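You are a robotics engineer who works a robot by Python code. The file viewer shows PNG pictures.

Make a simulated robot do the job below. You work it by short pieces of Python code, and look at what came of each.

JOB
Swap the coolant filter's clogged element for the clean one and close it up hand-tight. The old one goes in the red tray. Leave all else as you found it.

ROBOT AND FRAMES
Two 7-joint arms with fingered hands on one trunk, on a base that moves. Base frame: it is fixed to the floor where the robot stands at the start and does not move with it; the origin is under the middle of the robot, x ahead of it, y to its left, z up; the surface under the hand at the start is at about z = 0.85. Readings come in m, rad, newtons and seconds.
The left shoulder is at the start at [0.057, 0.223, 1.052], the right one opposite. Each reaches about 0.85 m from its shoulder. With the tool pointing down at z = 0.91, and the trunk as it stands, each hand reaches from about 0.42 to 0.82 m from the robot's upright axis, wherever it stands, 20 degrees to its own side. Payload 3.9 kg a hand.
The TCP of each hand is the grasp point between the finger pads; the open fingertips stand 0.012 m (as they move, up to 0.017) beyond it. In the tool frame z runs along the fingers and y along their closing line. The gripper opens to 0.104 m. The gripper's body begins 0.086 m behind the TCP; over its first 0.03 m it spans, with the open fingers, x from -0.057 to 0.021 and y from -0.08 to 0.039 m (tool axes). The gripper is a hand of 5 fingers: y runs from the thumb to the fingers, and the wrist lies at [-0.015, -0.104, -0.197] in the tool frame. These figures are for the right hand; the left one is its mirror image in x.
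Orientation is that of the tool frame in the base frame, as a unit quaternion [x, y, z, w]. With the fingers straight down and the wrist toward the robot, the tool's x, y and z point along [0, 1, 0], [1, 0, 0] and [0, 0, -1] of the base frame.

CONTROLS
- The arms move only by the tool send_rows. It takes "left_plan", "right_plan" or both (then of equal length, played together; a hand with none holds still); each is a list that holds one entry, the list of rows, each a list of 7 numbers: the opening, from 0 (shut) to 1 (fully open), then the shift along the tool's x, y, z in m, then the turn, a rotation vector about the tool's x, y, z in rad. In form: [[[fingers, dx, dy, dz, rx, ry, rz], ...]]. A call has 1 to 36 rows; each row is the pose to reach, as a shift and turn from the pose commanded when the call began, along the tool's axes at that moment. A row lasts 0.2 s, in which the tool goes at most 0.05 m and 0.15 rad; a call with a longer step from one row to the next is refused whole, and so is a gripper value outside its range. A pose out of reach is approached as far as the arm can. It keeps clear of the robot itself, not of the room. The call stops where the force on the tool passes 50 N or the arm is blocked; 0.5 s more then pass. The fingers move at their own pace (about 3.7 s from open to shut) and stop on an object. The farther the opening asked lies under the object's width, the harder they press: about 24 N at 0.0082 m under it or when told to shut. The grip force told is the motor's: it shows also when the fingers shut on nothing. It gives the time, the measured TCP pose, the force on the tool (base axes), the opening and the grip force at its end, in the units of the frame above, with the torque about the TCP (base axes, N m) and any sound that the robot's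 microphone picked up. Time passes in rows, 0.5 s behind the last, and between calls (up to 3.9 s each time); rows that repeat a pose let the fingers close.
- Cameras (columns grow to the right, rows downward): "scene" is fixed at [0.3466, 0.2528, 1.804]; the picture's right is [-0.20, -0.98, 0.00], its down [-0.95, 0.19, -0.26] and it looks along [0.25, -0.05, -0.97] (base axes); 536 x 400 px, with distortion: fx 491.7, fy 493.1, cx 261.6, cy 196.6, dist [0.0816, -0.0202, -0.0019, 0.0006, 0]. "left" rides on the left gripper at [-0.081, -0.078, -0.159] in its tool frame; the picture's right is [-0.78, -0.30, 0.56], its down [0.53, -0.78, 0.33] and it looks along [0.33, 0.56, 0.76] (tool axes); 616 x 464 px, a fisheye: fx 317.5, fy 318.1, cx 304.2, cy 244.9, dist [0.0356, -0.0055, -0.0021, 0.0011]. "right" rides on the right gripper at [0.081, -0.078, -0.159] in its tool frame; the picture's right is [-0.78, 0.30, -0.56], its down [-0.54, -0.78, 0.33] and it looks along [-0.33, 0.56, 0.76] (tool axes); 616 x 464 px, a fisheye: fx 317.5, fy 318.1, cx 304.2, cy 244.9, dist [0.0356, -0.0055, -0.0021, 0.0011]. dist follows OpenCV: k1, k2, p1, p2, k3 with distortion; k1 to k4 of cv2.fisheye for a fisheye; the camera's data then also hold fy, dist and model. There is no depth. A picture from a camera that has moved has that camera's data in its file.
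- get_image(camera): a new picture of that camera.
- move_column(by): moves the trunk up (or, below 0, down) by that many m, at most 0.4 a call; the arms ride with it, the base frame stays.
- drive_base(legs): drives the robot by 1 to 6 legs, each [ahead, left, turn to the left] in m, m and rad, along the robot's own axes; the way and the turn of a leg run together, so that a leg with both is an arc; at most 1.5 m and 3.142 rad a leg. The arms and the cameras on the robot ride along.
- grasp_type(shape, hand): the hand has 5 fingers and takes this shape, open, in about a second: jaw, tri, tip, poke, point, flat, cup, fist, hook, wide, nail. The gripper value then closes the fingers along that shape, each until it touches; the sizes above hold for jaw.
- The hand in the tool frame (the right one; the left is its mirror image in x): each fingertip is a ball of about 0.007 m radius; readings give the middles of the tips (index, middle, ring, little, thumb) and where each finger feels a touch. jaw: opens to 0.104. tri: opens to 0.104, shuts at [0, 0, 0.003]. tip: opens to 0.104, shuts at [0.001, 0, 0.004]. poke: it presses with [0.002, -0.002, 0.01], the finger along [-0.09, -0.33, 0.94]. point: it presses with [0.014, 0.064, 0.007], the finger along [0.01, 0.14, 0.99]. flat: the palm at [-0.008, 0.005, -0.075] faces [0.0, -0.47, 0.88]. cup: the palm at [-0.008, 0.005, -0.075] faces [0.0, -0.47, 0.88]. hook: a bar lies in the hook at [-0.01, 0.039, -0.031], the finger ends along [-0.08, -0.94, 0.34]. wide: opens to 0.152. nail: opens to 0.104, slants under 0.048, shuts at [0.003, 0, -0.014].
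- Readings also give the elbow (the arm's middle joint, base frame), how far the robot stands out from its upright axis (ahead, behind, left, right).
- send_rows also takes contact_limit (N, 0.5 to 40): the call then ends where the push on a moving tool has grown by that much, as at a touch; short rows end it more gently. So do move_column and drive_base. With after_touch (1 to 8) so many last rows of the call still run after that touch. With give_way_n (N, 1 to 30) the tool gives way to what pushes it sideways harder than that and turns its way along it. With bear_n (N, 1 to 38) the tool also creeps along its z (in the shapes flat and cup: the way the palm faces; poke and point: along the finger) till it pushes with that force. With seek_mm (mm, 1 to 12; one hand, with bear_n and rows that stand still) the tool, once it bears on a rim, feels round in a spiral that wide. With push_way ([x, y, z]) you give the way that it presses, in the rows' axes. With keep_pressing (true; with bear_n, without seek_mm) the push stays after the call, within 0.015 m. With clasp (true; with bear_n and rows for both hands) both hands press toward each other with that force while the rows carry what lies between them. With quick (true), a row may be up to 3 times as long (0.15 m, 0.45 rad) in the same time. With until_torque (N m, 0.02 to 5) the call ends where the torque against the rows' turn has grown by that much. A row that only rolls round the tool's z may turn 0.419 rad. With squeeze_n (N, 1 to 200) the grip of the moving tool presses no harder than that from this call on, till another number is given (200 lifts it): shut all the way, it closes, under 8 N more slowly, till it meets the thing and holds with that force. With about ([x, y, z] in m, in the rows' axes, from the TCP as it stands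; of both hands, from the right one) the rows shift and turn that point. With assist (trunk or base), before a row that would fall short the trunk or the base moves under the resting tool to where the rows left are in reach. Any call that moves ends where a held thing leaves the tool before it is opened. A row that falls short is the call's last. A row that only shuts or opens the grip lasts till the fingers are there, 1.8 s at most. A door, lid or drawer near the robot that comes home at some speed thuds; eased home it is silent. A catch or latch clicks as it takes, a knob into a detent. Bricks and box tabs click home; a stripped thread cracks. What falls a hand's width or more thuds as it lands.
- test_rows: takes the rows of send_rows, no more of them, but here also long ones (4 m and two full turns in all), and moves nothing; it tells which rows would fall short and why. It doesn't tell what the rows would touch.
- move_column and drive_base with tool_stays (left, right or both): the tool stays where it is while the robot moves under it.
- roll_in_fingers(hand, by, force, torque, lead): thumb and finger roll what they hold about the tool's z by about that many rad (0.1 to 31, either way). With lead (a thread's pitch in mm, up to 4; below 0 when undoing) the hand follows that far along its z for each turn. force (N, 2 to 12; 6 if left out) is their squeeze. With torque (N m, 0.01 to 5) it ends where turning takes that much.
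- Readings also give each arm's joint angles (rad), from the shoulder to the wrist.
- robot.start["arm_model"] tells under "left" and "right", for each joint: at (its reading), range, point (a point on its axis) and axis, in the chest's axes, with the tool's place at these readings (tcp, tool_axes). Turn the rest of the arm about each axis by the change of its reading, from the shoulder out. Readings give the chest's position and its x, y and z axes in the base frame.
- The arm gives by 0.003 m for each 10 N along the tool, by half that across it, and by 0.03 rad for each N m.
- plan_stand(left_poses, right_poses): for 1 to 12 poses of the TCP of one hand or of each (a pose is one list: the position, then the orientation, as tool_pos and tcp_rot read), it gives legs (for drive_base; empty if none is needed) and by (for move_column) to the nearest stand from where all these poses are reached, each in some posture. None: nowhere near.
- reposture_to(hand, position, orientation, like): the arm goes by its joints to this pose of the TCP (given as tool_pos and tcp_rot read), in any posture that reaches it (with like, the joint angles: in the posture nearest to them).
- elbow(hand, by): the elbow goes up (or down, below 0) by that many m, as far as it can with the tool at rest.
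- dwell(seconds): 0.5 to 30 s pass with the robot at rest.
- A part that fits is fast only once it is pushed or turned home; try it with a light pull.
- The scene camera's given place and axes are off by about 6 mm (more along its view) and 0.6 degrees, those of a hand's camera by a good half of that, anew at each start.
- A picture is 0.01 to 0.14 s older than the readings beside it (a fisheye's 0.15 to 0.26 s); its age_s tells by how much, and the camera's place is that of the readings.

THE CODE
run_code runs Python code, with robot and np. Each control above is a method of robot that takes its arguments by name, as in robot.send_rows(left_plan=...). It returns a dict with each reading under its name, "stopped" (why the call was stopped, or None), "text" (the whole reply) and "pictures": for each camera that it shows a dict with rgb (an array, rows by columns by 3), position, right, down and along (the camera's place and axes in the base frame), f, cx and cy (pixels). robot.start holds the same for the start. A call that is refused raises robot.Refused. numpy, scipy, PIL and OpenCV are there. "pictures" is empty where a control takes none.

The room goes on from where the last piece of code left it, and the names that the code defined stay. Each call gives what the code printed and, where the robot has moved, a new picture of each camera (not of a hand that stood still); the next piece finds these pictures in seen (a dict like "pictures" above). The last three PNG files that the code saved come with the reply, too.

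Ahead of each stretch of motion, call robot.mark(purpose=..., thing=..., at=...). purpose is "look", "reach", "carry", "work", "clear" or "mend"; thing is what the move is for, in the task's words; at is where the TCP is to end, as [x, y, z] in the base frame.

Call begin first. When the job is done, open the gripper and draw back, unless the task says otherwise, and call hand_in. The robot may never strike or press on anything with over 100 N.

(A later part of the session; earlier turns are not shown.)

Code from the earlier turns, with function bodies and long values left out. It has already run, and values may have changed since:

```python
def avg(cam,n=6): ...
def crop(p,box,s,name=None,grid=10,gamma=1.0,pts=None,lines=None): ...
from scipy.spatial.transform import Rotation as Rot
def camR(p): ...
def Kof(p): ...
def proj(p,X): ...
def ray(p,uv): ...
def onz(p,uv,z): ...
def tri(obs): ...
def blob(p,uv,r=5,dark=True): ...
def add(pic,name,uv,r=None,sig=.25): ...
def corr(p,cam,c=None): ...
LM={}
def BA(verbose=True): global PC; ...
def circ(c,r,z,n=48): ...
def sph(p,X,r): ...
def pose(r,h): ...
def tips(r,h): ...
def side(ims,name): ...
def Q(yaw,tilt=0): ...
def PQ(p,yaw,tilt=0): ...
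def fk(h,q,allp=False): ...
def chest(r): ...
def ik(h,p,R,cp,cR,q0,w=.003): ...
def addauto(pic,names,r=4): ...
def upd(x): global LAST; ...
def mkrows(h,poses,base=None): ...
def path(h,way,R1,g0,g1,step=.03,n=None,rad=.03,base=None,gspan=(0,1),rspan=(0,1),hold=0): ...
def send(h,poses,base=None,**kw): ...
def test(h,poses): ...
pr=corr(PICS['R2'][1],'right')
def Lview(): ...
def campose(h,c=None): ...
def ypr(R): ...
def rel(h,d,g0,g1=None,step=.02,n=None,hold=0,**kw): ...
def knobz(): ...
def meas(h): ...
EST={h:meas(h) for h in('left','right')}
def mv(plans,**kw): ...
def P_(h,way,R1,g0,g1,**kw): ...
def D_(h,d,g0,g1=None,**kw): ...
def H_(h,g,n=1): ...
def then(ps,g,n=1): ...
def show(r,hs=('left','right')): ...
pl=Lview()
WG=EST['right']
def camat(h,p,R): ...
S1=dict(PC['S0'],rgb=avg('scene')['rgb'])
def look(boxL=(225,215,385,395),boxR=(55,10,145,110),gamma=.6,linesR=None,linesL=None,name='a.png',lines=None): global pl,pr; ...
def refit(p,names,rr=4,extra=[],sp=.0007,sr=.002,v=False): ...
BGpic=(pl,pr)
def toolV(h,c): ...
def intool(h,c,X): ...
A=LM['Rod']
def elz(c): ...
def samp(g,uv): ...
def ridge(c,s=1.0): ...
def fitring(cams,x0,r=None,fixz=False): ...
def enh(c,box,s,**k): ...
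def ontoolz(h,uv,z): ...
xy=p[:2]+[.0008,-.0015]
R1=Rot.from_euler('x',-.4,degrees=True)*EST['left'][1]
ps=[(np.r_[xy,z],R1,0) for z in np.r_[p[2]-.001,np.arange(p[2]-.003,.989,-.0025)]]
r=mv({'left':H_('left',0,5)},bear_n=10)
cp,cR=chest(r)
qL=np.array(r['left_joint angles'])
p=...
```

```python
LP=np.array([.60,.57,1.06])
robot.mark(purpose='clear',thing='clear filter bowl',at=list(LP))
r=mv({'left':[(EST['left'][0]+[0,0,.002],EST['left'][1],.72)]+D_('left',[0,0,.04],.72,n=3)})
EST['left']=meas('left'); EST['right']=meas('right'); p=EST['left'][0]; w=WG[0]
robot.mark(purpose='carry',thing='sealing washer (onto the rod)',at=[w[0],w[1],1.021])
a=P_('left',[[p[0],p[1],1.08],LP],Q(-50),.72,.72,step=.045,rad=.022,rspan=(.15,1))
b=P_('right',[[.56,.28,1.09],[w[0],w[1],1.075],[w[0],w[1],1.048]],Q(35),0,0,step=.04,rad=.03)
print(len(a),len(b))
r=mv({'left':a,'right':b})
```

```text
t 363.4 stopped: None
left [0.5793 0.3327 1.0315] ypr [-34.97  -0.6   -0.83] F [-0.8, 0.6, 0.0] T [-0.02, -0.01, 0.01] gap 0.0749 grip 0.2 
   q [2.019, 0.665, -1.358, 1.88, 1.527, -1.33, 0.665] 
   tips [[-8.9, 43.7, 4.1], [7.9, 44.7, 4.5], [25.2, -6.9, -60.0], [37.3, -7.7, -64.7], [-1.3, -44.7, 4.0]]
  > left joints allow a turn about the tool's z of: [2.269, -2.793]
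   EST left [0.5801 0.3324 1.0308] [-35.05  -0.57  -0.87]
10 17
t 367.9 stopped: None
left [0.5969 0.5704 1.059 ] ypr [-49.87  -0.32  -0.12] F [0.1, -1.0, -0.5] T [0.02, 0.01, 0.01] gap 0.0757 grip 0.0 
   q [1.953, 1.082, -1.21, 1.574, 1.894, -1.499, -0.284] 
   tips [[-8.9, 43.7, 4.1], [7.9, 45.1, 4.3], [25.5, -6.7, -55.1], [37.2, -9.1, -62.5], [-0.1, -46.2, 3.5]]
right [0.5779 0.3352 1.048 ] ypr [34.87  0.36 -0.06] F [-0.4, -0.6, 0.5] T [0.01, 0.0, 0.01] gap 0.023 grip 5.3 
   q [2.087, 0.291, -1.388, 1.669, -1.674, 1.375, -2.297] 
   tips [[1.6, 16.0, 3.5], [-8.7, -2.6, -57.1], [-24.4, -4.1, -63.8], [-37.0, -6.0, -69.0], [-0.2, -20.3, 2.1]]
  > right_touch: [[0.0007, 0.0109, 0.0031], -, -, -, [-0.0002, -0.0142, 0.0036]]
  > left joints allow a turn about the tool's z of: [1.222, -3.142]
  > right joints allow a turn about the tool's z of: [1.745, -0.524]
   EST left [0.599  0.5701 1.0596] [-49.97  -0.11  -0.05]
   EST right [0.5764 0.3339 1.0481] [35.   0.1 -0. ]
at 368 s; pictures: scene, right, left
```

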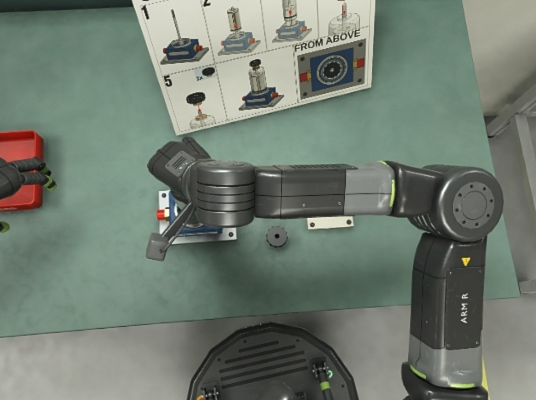

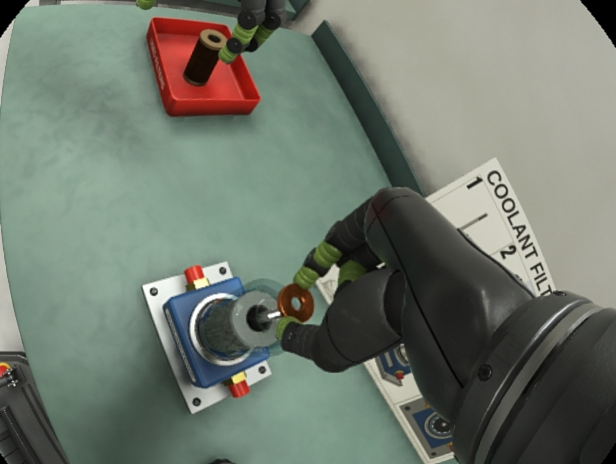

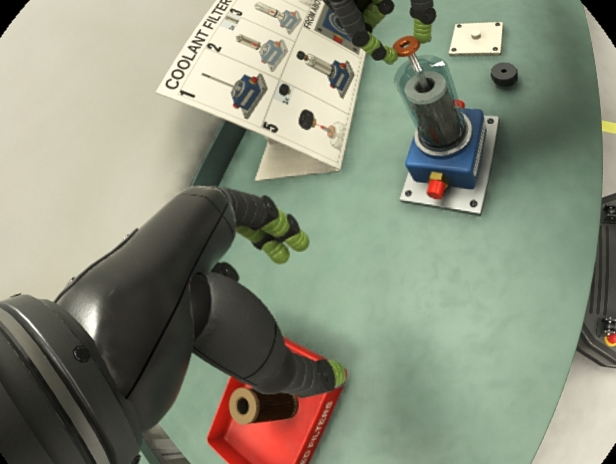

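```python
def look2(boxR=(255,265,335,345),boxL=(380,22,440,82),gamma=.65,lines=[],pts=[],n=6,v=False,name='a.png'):
    global pr,pl
    pr=refit(corr(avg('right',n),'right'),['F1','F2','F3','F4'],5,v=v); pl=refit(corr(avg('left',n),'left'),['F1','F3','F4','T1','T3','T4'],4,v=v)
    side([crop(c,b,700/(b[2]-b[0]),gamma=gamma,lines=[proj(c,x) for x in lines],pts=proj(c,pts) if len(pts) else None) for c,b in((pr,boxR),(pl,boxL))],name)
look2(pts=[A,A-[0,0,.022],A+[0,0,.01]],v=True,n=10)
```

```text
refit 4 [ 0.0006  0.0004  0.0007 -0.0007  0.0028 -0.0008] [ 0.04 -0.1  -0.02 -0.12  0.11  0.3  -0.04  0.03]
refit 6 [ 0.0001  0.0001 -0.0002  0.0009  0.0012  0.0012] [-0.11  0.1  -0.07  0.05  0.02 -0.02 -0.03  0.06  0.18 -0.07  0.08 -0.16]
at 368 s; pictures: a.png
```

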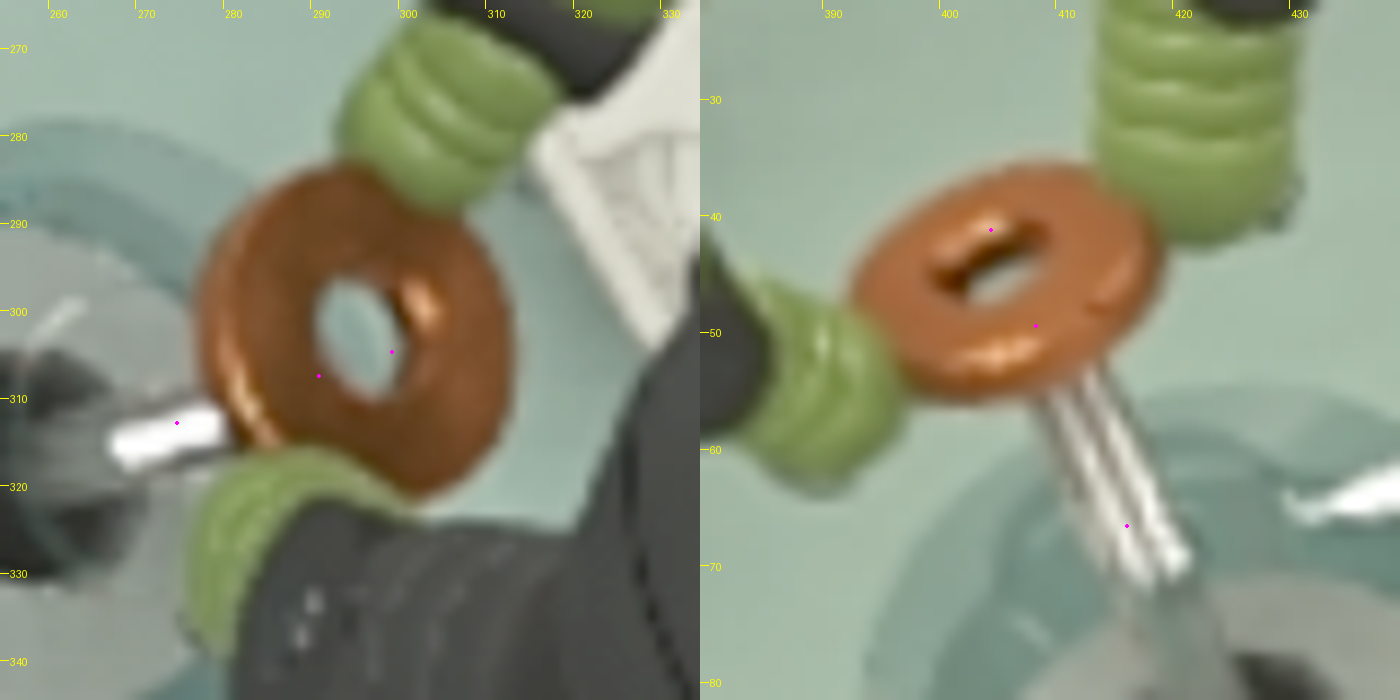

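```python
W,e=tri([(pr,(295.0,303.2)),(pl,(405.7,45.6))]); print(W,e,A-W); pv,Rv=toolV('right',pr); print(pv,ypr(Rv),intool('right',pr,W))
mod=[circ(W,.013,W[2]),circ(W,.005,W[2]),circ(A,.004,1.014),circ(A,.004,1.024),circ(A,.004,1.034)]
side([crop(c,b,700/(b[2]-b[0]),gamma=.9,lines=[proj(c,x) for x in mod]) for c,b in((pr,(255,265,335,345)),(pl,(380,22,440,82)))],'a.png')
```

```text
[0.5767 0.3341 1.0429] [[-0.1, 0.0], [-0.1, -0.0]] [-0.0001 -0.0018 -0.0062]
[0.577  0.3343 1.0484] [35.08  0.15 -0.11] [ 0.0001 -0.0003  0.0055]
at 368 s; pictures: a.png
```

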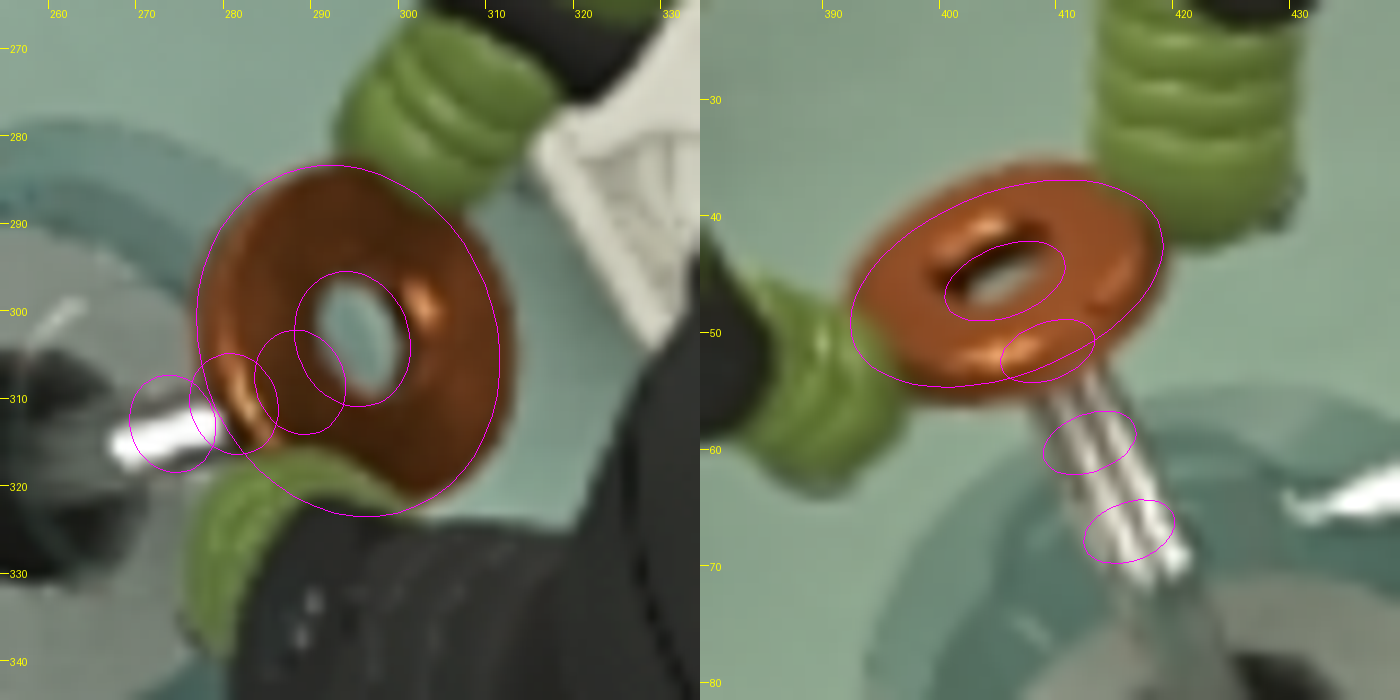

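```python
p=EST['right'][0]; xy=p[:2]+[-.0002,-.0017]
ps=[(np.r_[xy,p[2]-dz],EST['right'][1],0) for dz in(.0005,.0015,.003,.0045,.006,.008)]
r=mv({'right':ps},contact_limit=1.8); look2(pts=[A])
```

```text
t 369.4 stopped: None
right [0.5765 0.3341 1.0382] ypr [34.87  0.36 -0.06] F [0.1, 0.2, 0.1] T [0.01, -0.01, 0.01] gap 0.023 grip 4.7 
   q [2.073, 0.3, -1.396, 1.689, -1.689, 1.365, -2.286] 
   tips [[1.6, 16.0, 3.5], [-8.7, -2.6, -57.1], [-24.4, -4.1, -63.8], [-37.0, -6.0, -69.0], [-0.2, -20.3, 2.1]]
  > right_touch: [[0.0008, 0.0111, 0.0039], -, -, -, [0.0002, -0.0132, 0.0027]]
  > right joints allow a turn about the tool's z of: [1.745, -0.524]
   EST right [0.5762 0.3324 1.0396] [35.    0.16 -0.03]
at 369 s; pictures: scene, right, a.png
```

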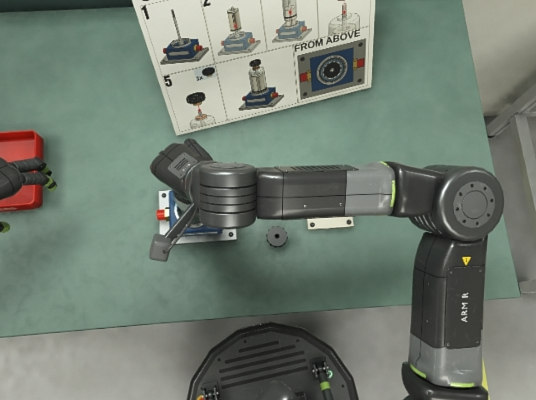

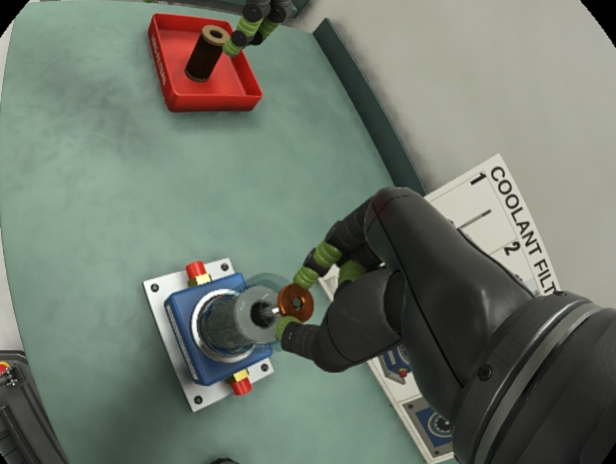

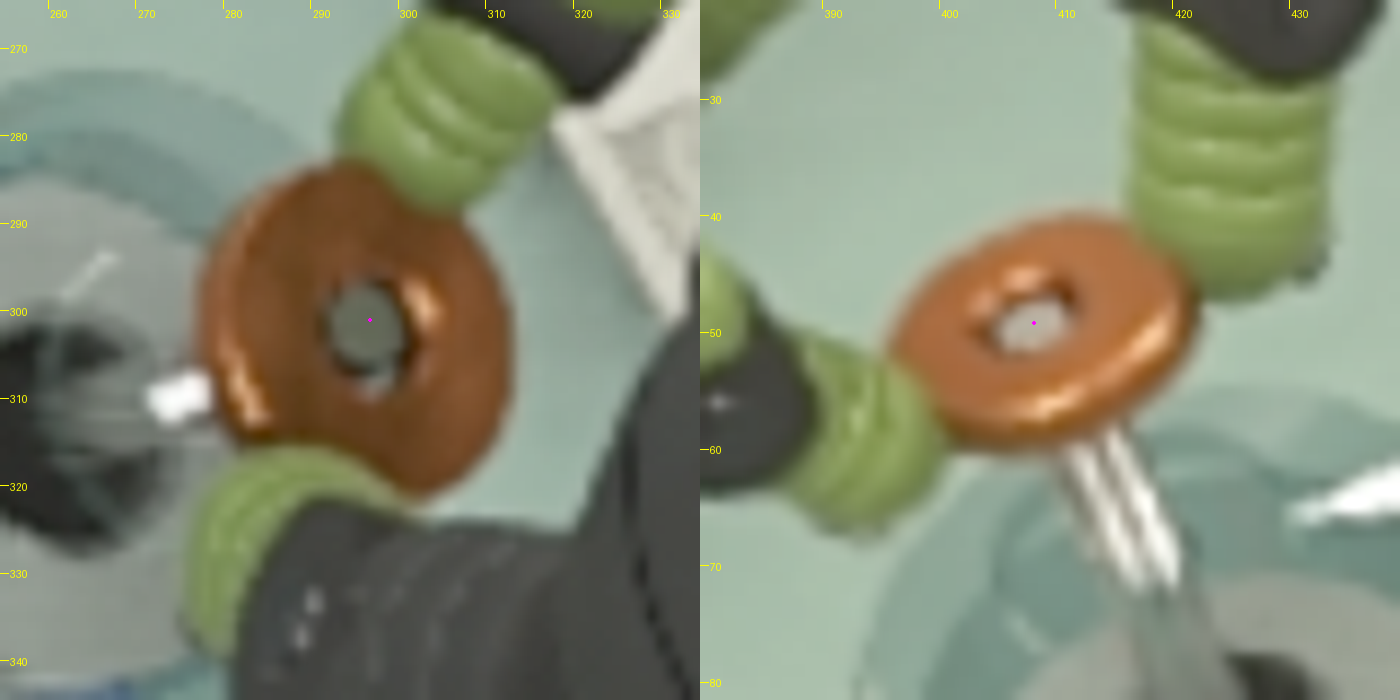

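```python
r=mv({'right':D_('right',[0,.0004,-.021],0,n=8)},contact_limit=2.5); look2(boxL=(385,35,445,95))
```

```text
t 371.6 stopped: stopped in row 8 (right hand): the force on the tool changed by as much as was asked; the commanded pose now lies on the row's line, as far along as the tool got
right [0.5763 0.3341 1.0212] ypr [34.87  0.36 -0.06] F [1.1, 0.4, 1.0] T [0.03, 0.0, 0.0] gap 0.0229 grip 5.6 
   q [2.049, 0.307, -1.414, 1.721, -1.721, 1.344, -2.262] 
   tips [[1.6, 16.0, 3.5], [-8.7, -2.6, -57.1], [-24.4, -4.1, -63.8], [-37.0, -6.0, -69.0], [-0.4, -20.0, 3.2]]
  > right_touch: [[0.0008, 0.0115, 0.0053], -, -, -, [0.0002, -0.014, 0.0023]]
  > right joints allow a turn about the tool's z of: [1.92, -0.524]
   EST right [0.5762 0.3339 1.0221] [34.96  0.26 -0.05]
at 372 s; pictures: scene, right, a.png
```

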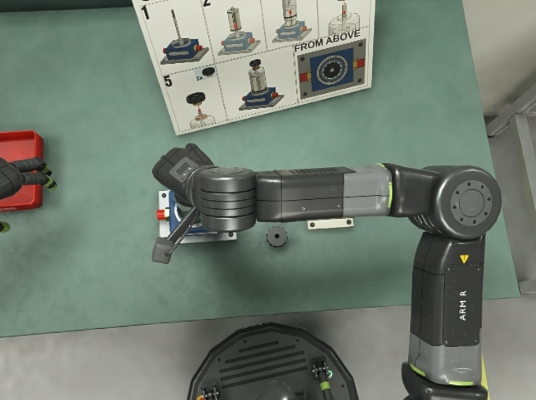

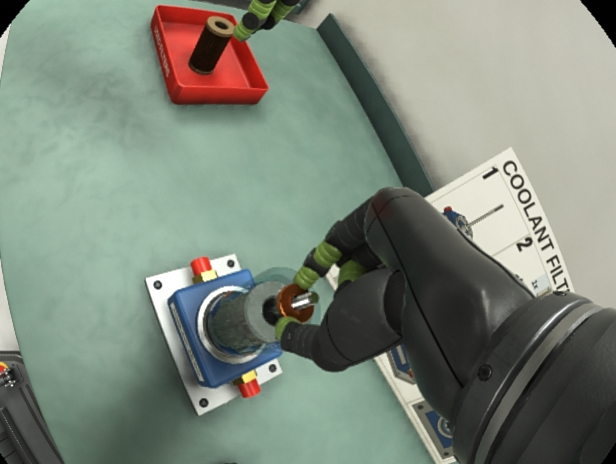

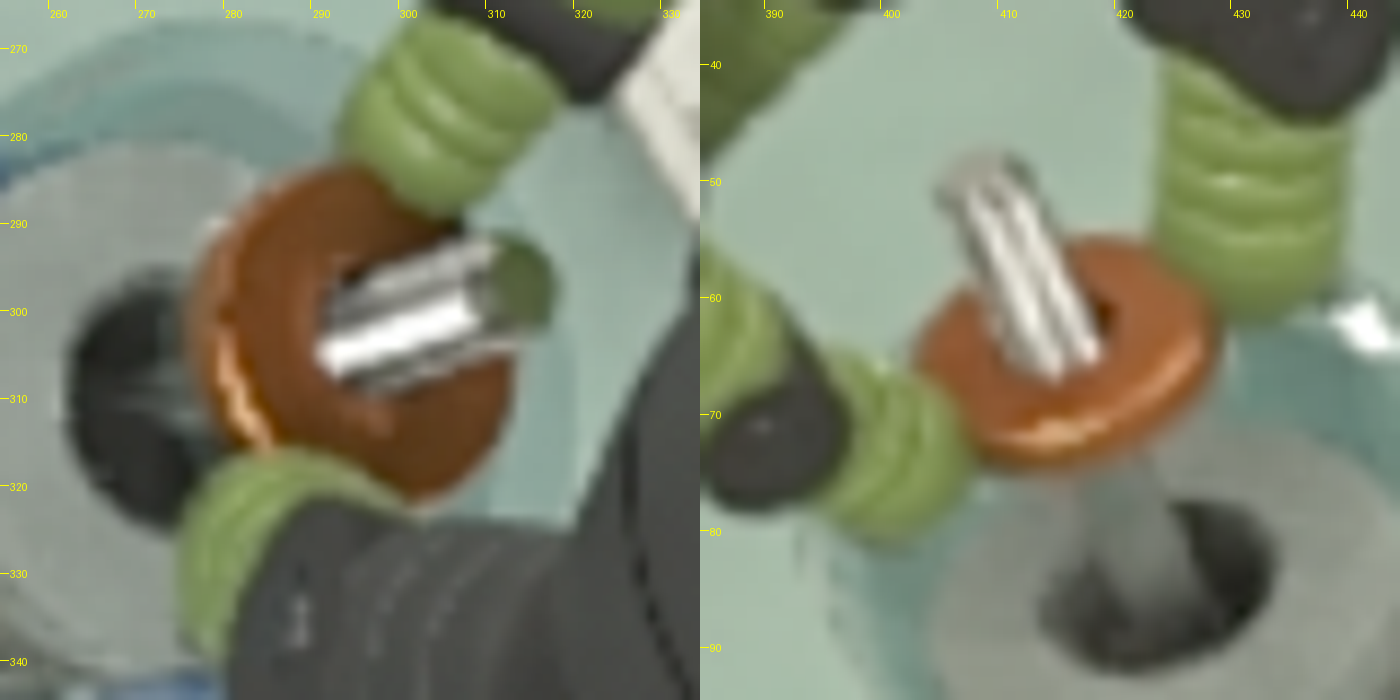

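```python
g=np.array([.5,.19,.872]); ob=[(c,blob(c,proj(c,g)[0],4)) for c in(PC['L3'],PC['R7'],S1,pl)]
K,e=tri(ob); print(K,e)
p=EST['right'][0]
robot.mark(purpose='clear',thing='sealing washer',at=[p[0],p[1],1.05])
r=mv({'right':H_('right',.36)+D_('right',[0,0,.022],.36,.45,n=2)})
k=K[:2]+[-.0005,0]
robot.mark(purpose='reach',thing='knob of the coolant filter',at=[*k,.869])
ps=P_('right',[[p[0],p[1],1.075],[.515,.22,1.03],[*k,.95],[*k,.888]],Q(20),.45,.55,step=.04,rad=.02)
print(len(ps),test('right',ps).split('\n')[0])
r=mv({'right':ps}); look2(boxR=(235,235,365,375),boxL=(455,20,555,120))
```

```text
[0.5013 0.1887 0.8729] [[-0.5, 0.0], [-0.0, 0.0], [0.1, 0.3], [-0.1, -0.1]]
t 373.5 stopped: None
right [0.576  0.3316 1.0431] ypr [34.97  0.36 -0.06] F [-0.5, -0.3, 0.2] T [0.03, 0.0, -0.05] gap 0.0468 grip 0.1 
   q [2.079, 0.298, -1.388, 1.684, -1.682, 1.372, -2.29] 
   tips [[0.1, 30.3, 3.5], [-8.9, -3.7, -47.0], [-24.8, -5.9, -56.2], [-36.3, -9.2, -62.1], [0.4, -31.5, 3.5]]
  > right joints allow a turn about the tool's z of: [1.745, -0.524]
   EST right [0.5758 0.3334 1.044 ] [35.    0.27 -0.05]
12 every row is in reach
t 376.3 stopped: None
right [0.5034 0.1889 0.8872] ypr [20.04 -0.03  0.16] F [0.2, -0.7, 0.3] T [-0.02, 0.0, -0.01] gap 0.0559 grip 0.0 
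   q [1.845, 0.766, -1.555, 2.368, -2.073, 1.389, -1.826] 
   tips [[-0.2, 35.2, 3.8], [-8.9, -3.7, -47.0], [-24.8, -7.3, -55.3], [-36.3, -9.2, -62.1], [0.2, -35.5, 3.0]]
  > right joints allow a turn about the tool's z of: [5.411, -0.698]
   EST right [0.5012 0.1887 0.8878] [20.06  0.01  0.03]
at 376 s; pictures: scene, right, a.png
```

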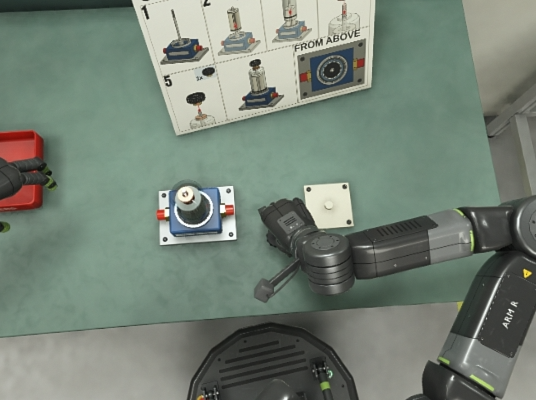

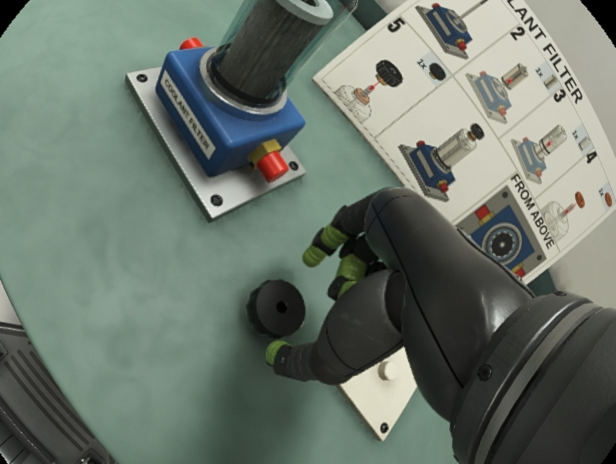

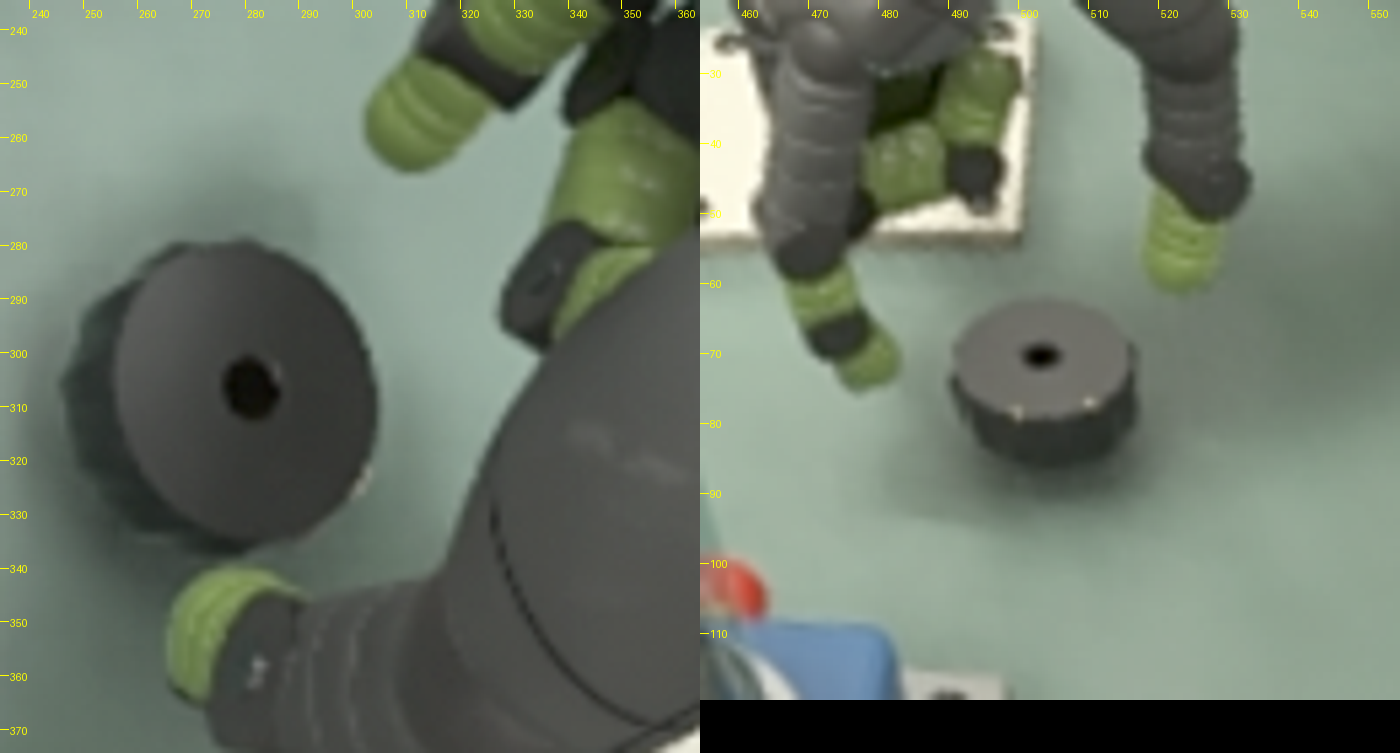

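```python
q=refit(corr(avg('right'),'right'),['F1','F4','T4'],7,extra=[(K,np.array([281.1,306.6]))],v=True); pv,Rv=toolV('right',q); print(pv,ypr(Rv))
kt=intool('right',q,onz(q,(281.1,306.6),K[2])); k0=intool('right',PC['R3'],LM['Ktop']); print(kt,k0)
d=Rv.apply(kt-k0); print(d)
a=tri([(q,(311,257.7)),(pl,(478.6,70.5))]); b=tri([(q,(277.5,352)),(pl,(523.3,56))]); print(a,b,(a[0]+b[0])/2-K)
```

```text
refit 2 [-0.0004  0.0006 -0.0003 -0.0017 -0.0007  0.001 ] [-0.07  0.16  7.82 -3.53]
[0.4996 0.1881 0.8872] [20.2   0.14  0.05]
[ 0.0043 -0.0032  0.0143] [-0.0011  0.0011 -0.0026]
[-0.0059  0.0036 -0.0168]
(array([0.5349, 0.1993, 0.8828]), [[3.2, -0.7], [1.2, 1.1]]) (array([0.4669, 0.1776, 0.8875]), [[2.8, -0.8], [1.0, 0.7]]) [-0.0004 -0.0002  0.0123]
at 376 s; pictures: none, as the robot has not moved
```

```python
raw=avg('right'); q0=corr(raw,'right'); print(campose('right',raw)[0])
for n in('F1','F2','F4','T4'):
    uv=proj(q0,LM[n])[0]; print(n,uv,np.array(blob(q0,uv,8))-uv)
print(proj(q0,K),proj(pl,K),tri([(q0,(281.1,306.6)),(pl,(503.2,70.4))]))
crop(q0,(110,50,420,450),2.6,'a.png',pts=proj(q0,[LM[n] for n in('F1','F2','F4','T4')]+[K]))
rl=avg('left'); print(campose('left',rl)[0],r['chest position'],r['chest axes'],r['trunk travel left (down, up)'],r['left_tool_pos'])
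```

```text
[0.5007 0.1884 0.8876]
F1 [221.1561 196.3219] [-5.0061  3.6481]
F2 [298.4738 162.0212] [-5.2238  3.3788]
F4 [144.9652  72.6919] [-3.3152  5.0481]
T4 [346.8582 367.3794] [ 0.8418 -1.8094]
[[287.9501 304.6363]] [[502.916   70.3659]] (array([0.4993, 0.1897, 0.8718]), [[3.2, -0.9], [1.2, 0.9]])
[0.598  0.5699 1.0582] [0.1112, 0.2679, 1.059] [[0.9862, 0.0088, -0.1656], [-0.0091, 1.0, -0.0008], [0.1656, 0.0023, 0.9862]] [-0.178, 0.213] [0.5972, 0.5684, 1.0597]
at 376 s; pictures: a.png
```

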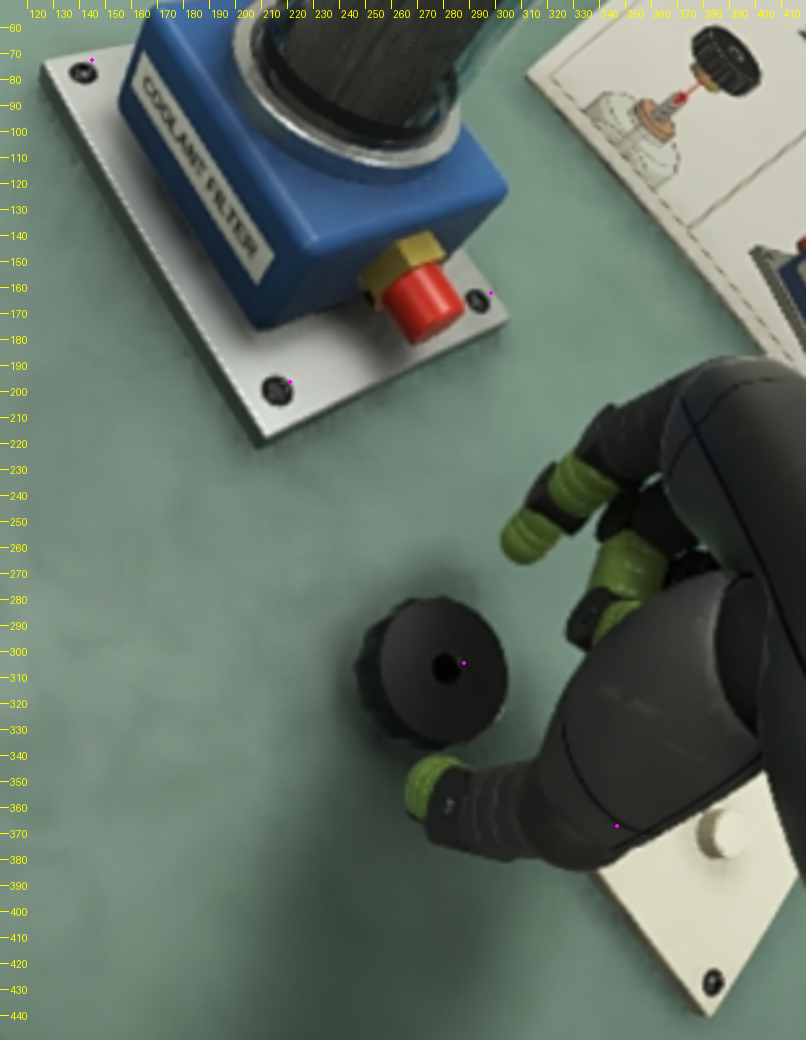

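```python
ex=[(LM[n],np.array(blob(q0,proj(q0,LM[n])[0]+[-4,4],7))) for n in('F1','F2','F4')]+[(K,np.array([281.1,306.6])),(LM['T1'],np.array(blob(q0,(384,427),7)))]
q=refit(q0,[],extra=ex,sp=.01,sr=.003,v=True); pv,Rv=toolV('right',q); print(pv,ypr(Rv),raw['age_s'])
print('target TCP (vision)',K-Rv.apply(k0))
```

```text
refit 5 [ 0.0049 -0.0015 -0.0034  0.0024 -0.0006  0.0002] [-0.06  0.    0.09 -0.02 -0.04 -0.    0.06  0.04 -0.07 -0.05]
[0.5023 0.1874 0.8934] [20.36 -0.03  0.08] 0.237
target TCP (vision) [0.4999 0.1893 0.8703]
at 376 s; pictures: none, as the robot has not moved
```

```python
r=mv({'right':then(P_('right',[[.5002,.1892,.8698]],Q(20),.55,.48,n=4),0,3)},squeeze_n=8); look2(boxR=(245,245,355,355),boxL=(465,35,545,115))
```

```text
t 379.2 stopped: None
right [0.5013 0.1883 0.8673] ypr [20.04 -0.03  0.16] F [0.3, -0.2, -0.1] T [-0.01, 0.0, -0.02] gap 0.0364 grip 8.1 
   q [1.803, 0.768, -1.585, 2.377, -2.14, 1.377, -1.806] 
   tips [[-0.7, 25.0, 4.1], [-9.1, -4.2, -56.0], [-25.2, -6.6, -62.9], [-36.3, -6.9, -68.0], [0.7, -26.3, 2.4]]
  > right_mean force: [0.13, 0.04, 0.14]
  > right_touch: [[-0.0007, 0.0198, 0.0038], -, -, -, [0.0003, -0.0206, 0.0031]]
  > right joints allow a turn about the tool's z of: [5.411, -0.698]
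   EST right [0.5004 0.1889 0.8693] [20.06 -0.01  0.04]
at 379 s; pictures: scene, right, a.png
```

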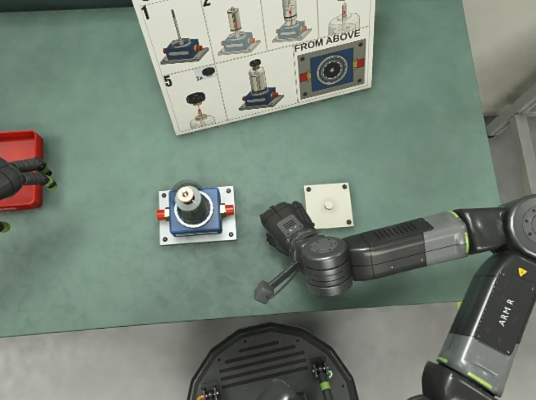

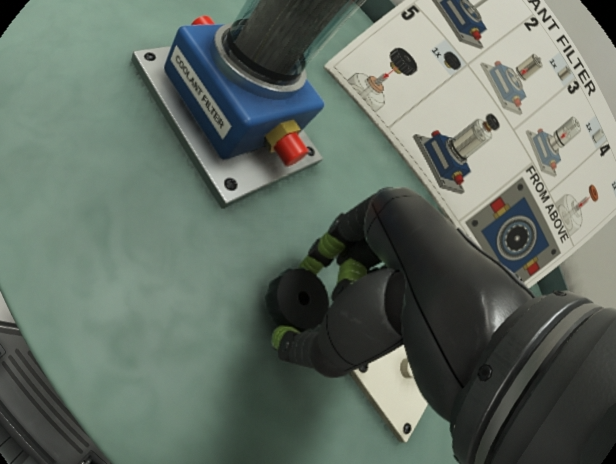

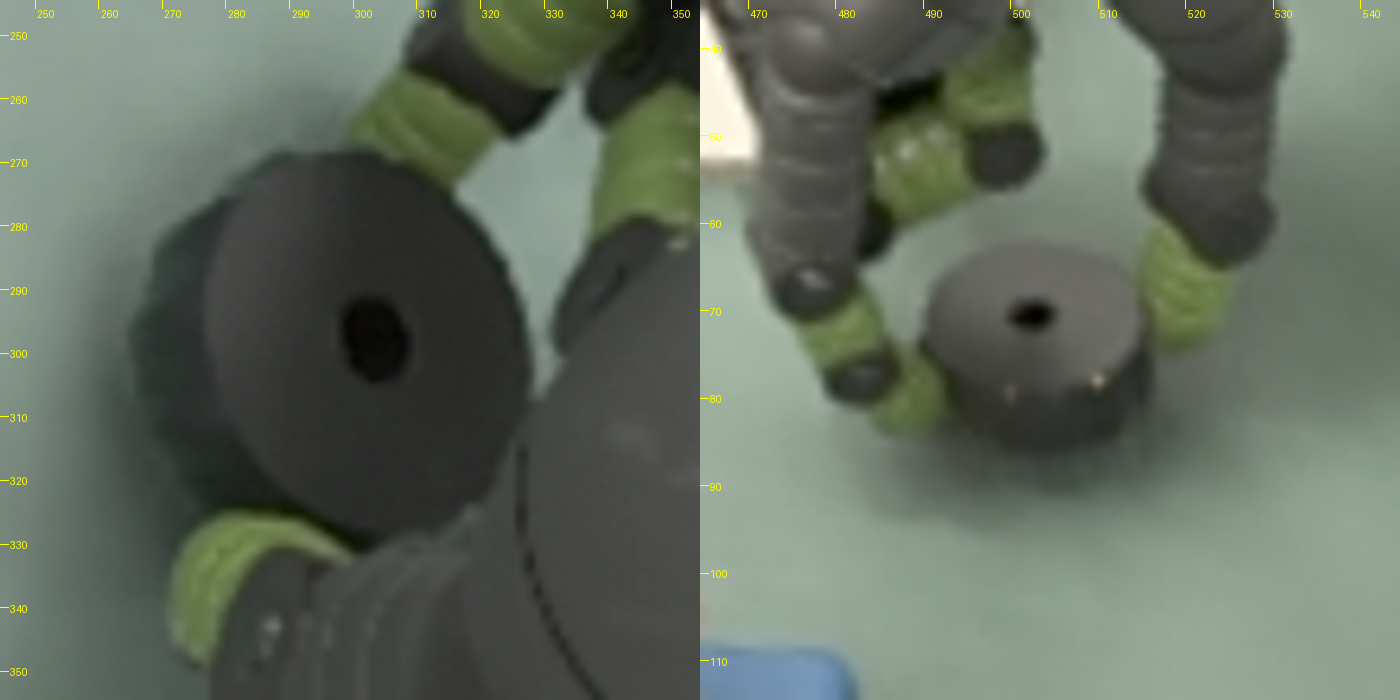

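```python
p=EST['right'][0]; AXK=np.array([.576,.332])
robot.mark(purpose='carry',thing='knob of the coolant filter (onto the rod)',at=[*AXK,1.045])
ps=P_('right',[[p[0],p[1],.96],[.53,.24,1.07],[*AXK,1.09],[*AXK,1.064]],Q(20),0,0,step=.035,rad=.04,hold=1)
print(len(ps),test('right',ps).split('\n')[0])
r=mv({'right':ps},squeeze_n=9); look2(boxR=(240,245,350,355),boxL=(365,0,445,80),v=True,pts=[A,A+[0,0,.031]])
```

```text
16 every row is in reach
t 382.6 stopped: None
right [0.5765 0.3304 1.0632] ypr [19.63 -0.35  0.1 ] F [0.4, -0.1, -0.6] T [-0.01, 0.0, 0.02] gap 0.0356 grip 9.0 
   q [2.155, 0.244, -1.407, 1.66, -1.723, 1.499, -2.019] 
   tips [[-0.2, 24.4, 3.9], [-9.0, -3.2, -59.6], [-24.7, -4.8, -66.4], [-36.5, -5.9, -70.4], [0.7, -26.3, 2.4]]
  > right_touch: [[-0.0006, 0.0202, 0.0044], -, -, -, [0.0004, -0.0215, 0.0035]]
  > right joints allow a turn about the tool's z of: [1.571, -0.698]
   EST right [0.5761 0.3318 1.064 ] [19.91 -0.11  0.03]
refit 4 [ 0.0006  0.0003 -0.0003 -0.0014  0.002  -0.0004] [-0.02 -0.07  0.17  0.17  0.07 -0.05 -0.12  0.03]
refit 6 [ 0.0005 -0.0002 -0.0002  0.0001  0.0015  0.0007] [-0.02  0.03 -0.05 -0.02  0.1  -0.05 -0.05  0.17  0.08 -0.01  0.03 -0.11]
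at 383 s; pictures: scene, right, a.png
```

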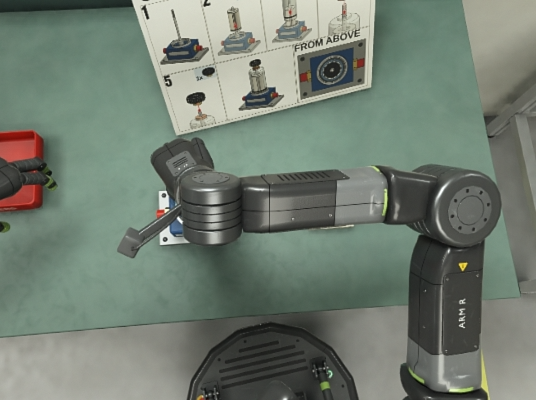

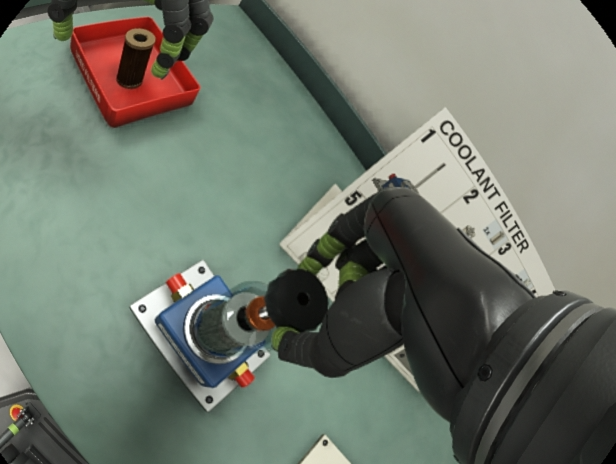

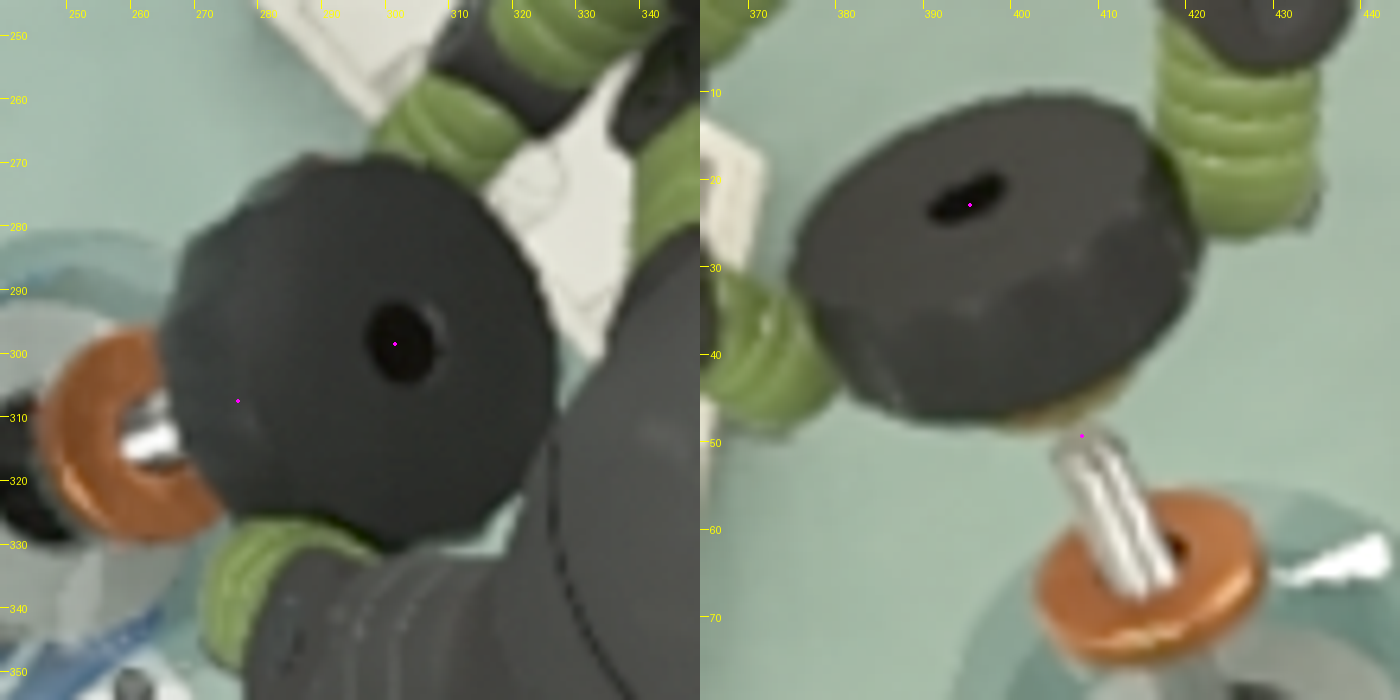

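```python
Kt,e=tri([(pr,(303.2,298.2)),(pl,(395.0,22.3))]); print(Kt,e,A-Kt,LM['Ktop']); pv,Rv=toolV('right',pr); print(pv,ypr(Rv),intool('right',pr,Kt))
mod=[circ(Kt,.0186,Kt[2]),circ(Kt,.0195,Kt[2]-.0145),circ(Kt,.010,Kt[2]-.023),circ(A,.004,1.019),circ(A,.004,1.034)]
side([crop(c,b,700/(b[2]-b[0]),gamma=.5,lines=[proj(c,x) for x in mod]) for c,b in((pr,(240,245,350,355)),(pl,(365,0,445,80)))],'a.png')
```

```text
[0.577  0.3318 1.0683] [[-0.3, 0.2], [-0.3, -0.1]] [-0.0004  0.0005 -0.0316] [0.5766 0.3323 1.0424]
[0.5758 0.3313 1.0653] [19.81 -0.25 -0.05] [ 0.0001  0.0013 -0.0029]
at 383 s; pictures: a.png
```

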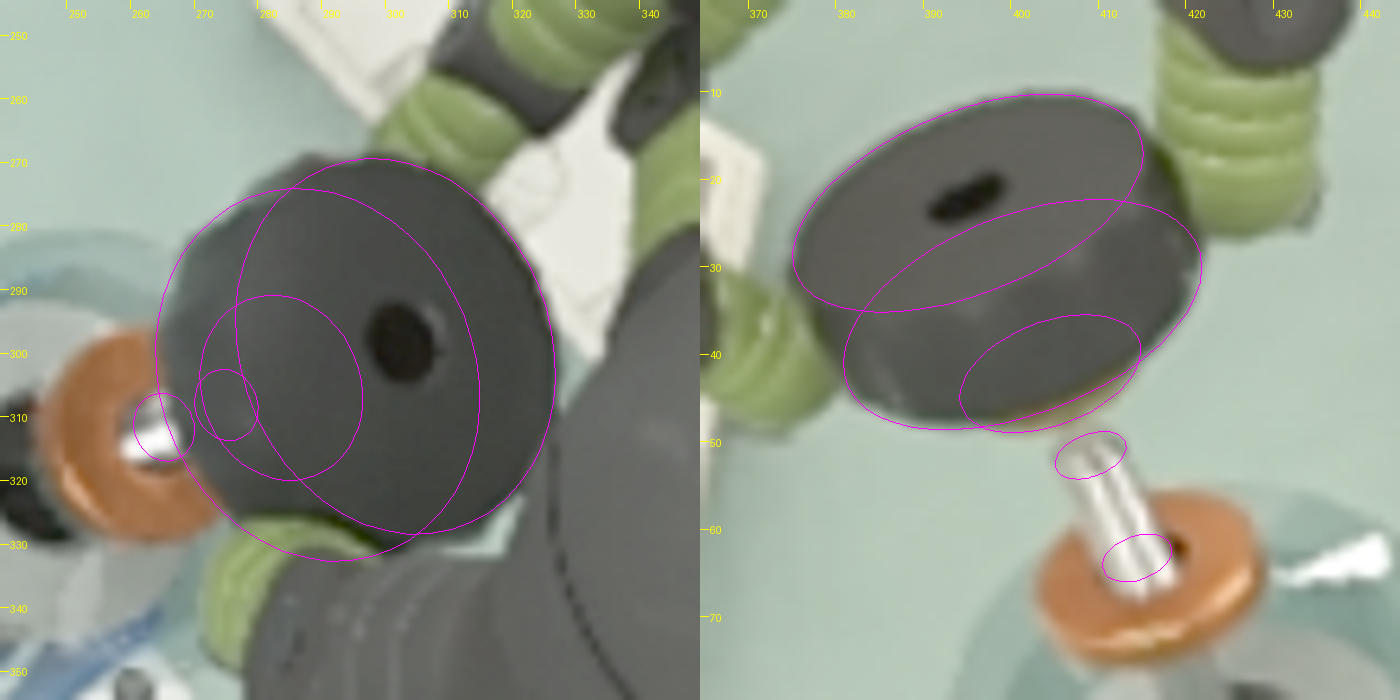

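```python
p=EST['right'][0]; xy=p[:2]+[-.0004,.0004]
ps=[(np.r_[xy,p[2]-dz],Q(20),0) for dz in np.arange(.001,.0262,.0018)]
r=mv({'right':ps},contact_limit=3); look2(boxR=(240,245,350,355),boxL=(370,10,450,90))
def knobz(z0):
    uv=blob(pl,proj(pl,np.r_[A[:2],z0])[0],6)
    zs=np.linspace(1.03,1.08,501); e=np.linalg.norm(proj(pl,np.c_[np.tile(A[:2],(501,1)),zs])-uv,axis=1); return round(zs[e.argmin()],4),round(e.min(),2),np.array(uv)
print(knobz(r['right_tool_pos'][2]+.004))
```

```text
t 386.2 stopped: stopped in row 14 (right hand): the force on the tool changed by as much as was asked; the commanded pose now lies on the row's line, as far along as the tool got
right [0.5766 0.3318 1.0437] ypr [19.54 -0.25  0.04] F [-0.6, -0.7, 1.2] T [-0.02, 0.02, 0.0] gap 0.0357 grip 9.0 
   q [2.126, 0.251, -1.429, 1.698, -1.754, 1.48, -1.99] 
   tips [[-0.2, 24.4, 3.9], [-9.0, -3.2, -59.6], [-24.7, -4.8, -66.4], [-36.5, -5.9, -70.4], [0.7, -26.3, 2.4]]
  > right_touch: [[0.0003, 0.0202, 0.0045], -, -, -, [-0.0001, -0.0205, 0.0038]]
  > right joints allow a turn about the tool's z of: [1.571, -0.698]
   EST right [0.576  0.3316 1.0446] [19.69 -0.3   0.03]
(np.float64(1.047), np.float64(0.18), array([404.05,  40.59]))
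at 386 s; pictures: scene, right, a.png
```

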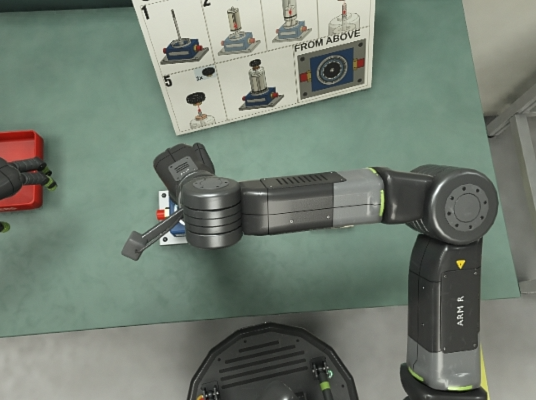

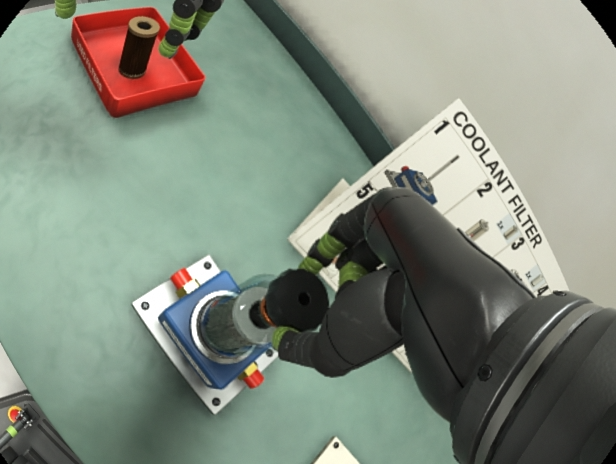

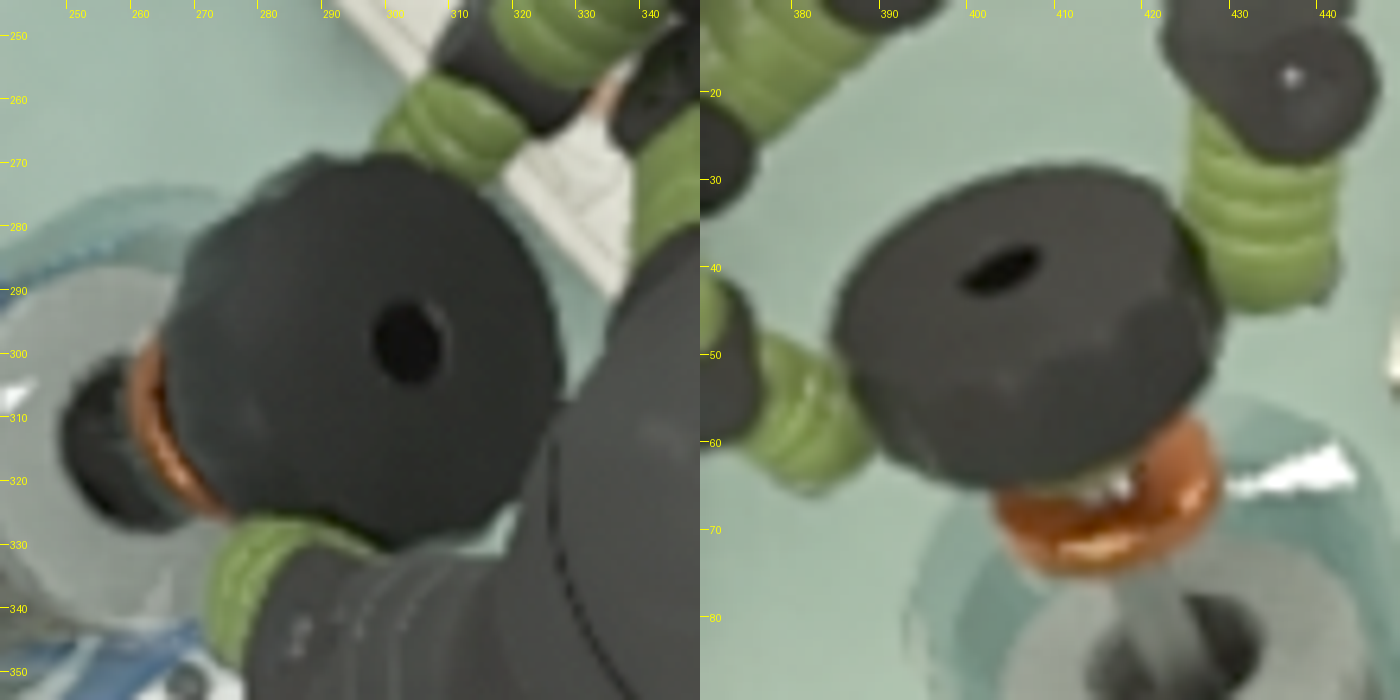

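```python
robot.mark(purpose='work',thing='knob of the coolant filter (screw on)',at=[*xy,1.039])
r=upd(robot.roll_in_fingers(hand='right',by=7.3,force=7,torque=.2,lead=1.25)); show(r,['right']); ON=r['fingers rolled']
look2(boxR=(240,245,350,355),boxL=(370,10,450,90)); print(knobz(1.046))
```

```text
t 410.6 stopped: None
right [0.5757 0.3316 1.0415] ypr [19.63  0.06 -0.32] F [-0.1, -0.8, -0.2] T [0.0, -0.01, 0.01] gap 0.0351 grip 0.1 
   q [2.126, 0.246, -1.431, 1.696, -1.754, 1.484, -1.991] 
   tips [[8.9, 26.8, 5.2], [-9.1, -2.8, -51.7], [-25.1, -5.4, -58.9], [-35.3, -7.0, -64.8], [-10.8, -28.3, 3.6]]
  > fingers rolled: 7.33
  > strokes: 12
(np.float64(1.0449), np.float64(0.36), array([404.67,  42.55]))
at 411 s; pictures: scene, right, a.png
```

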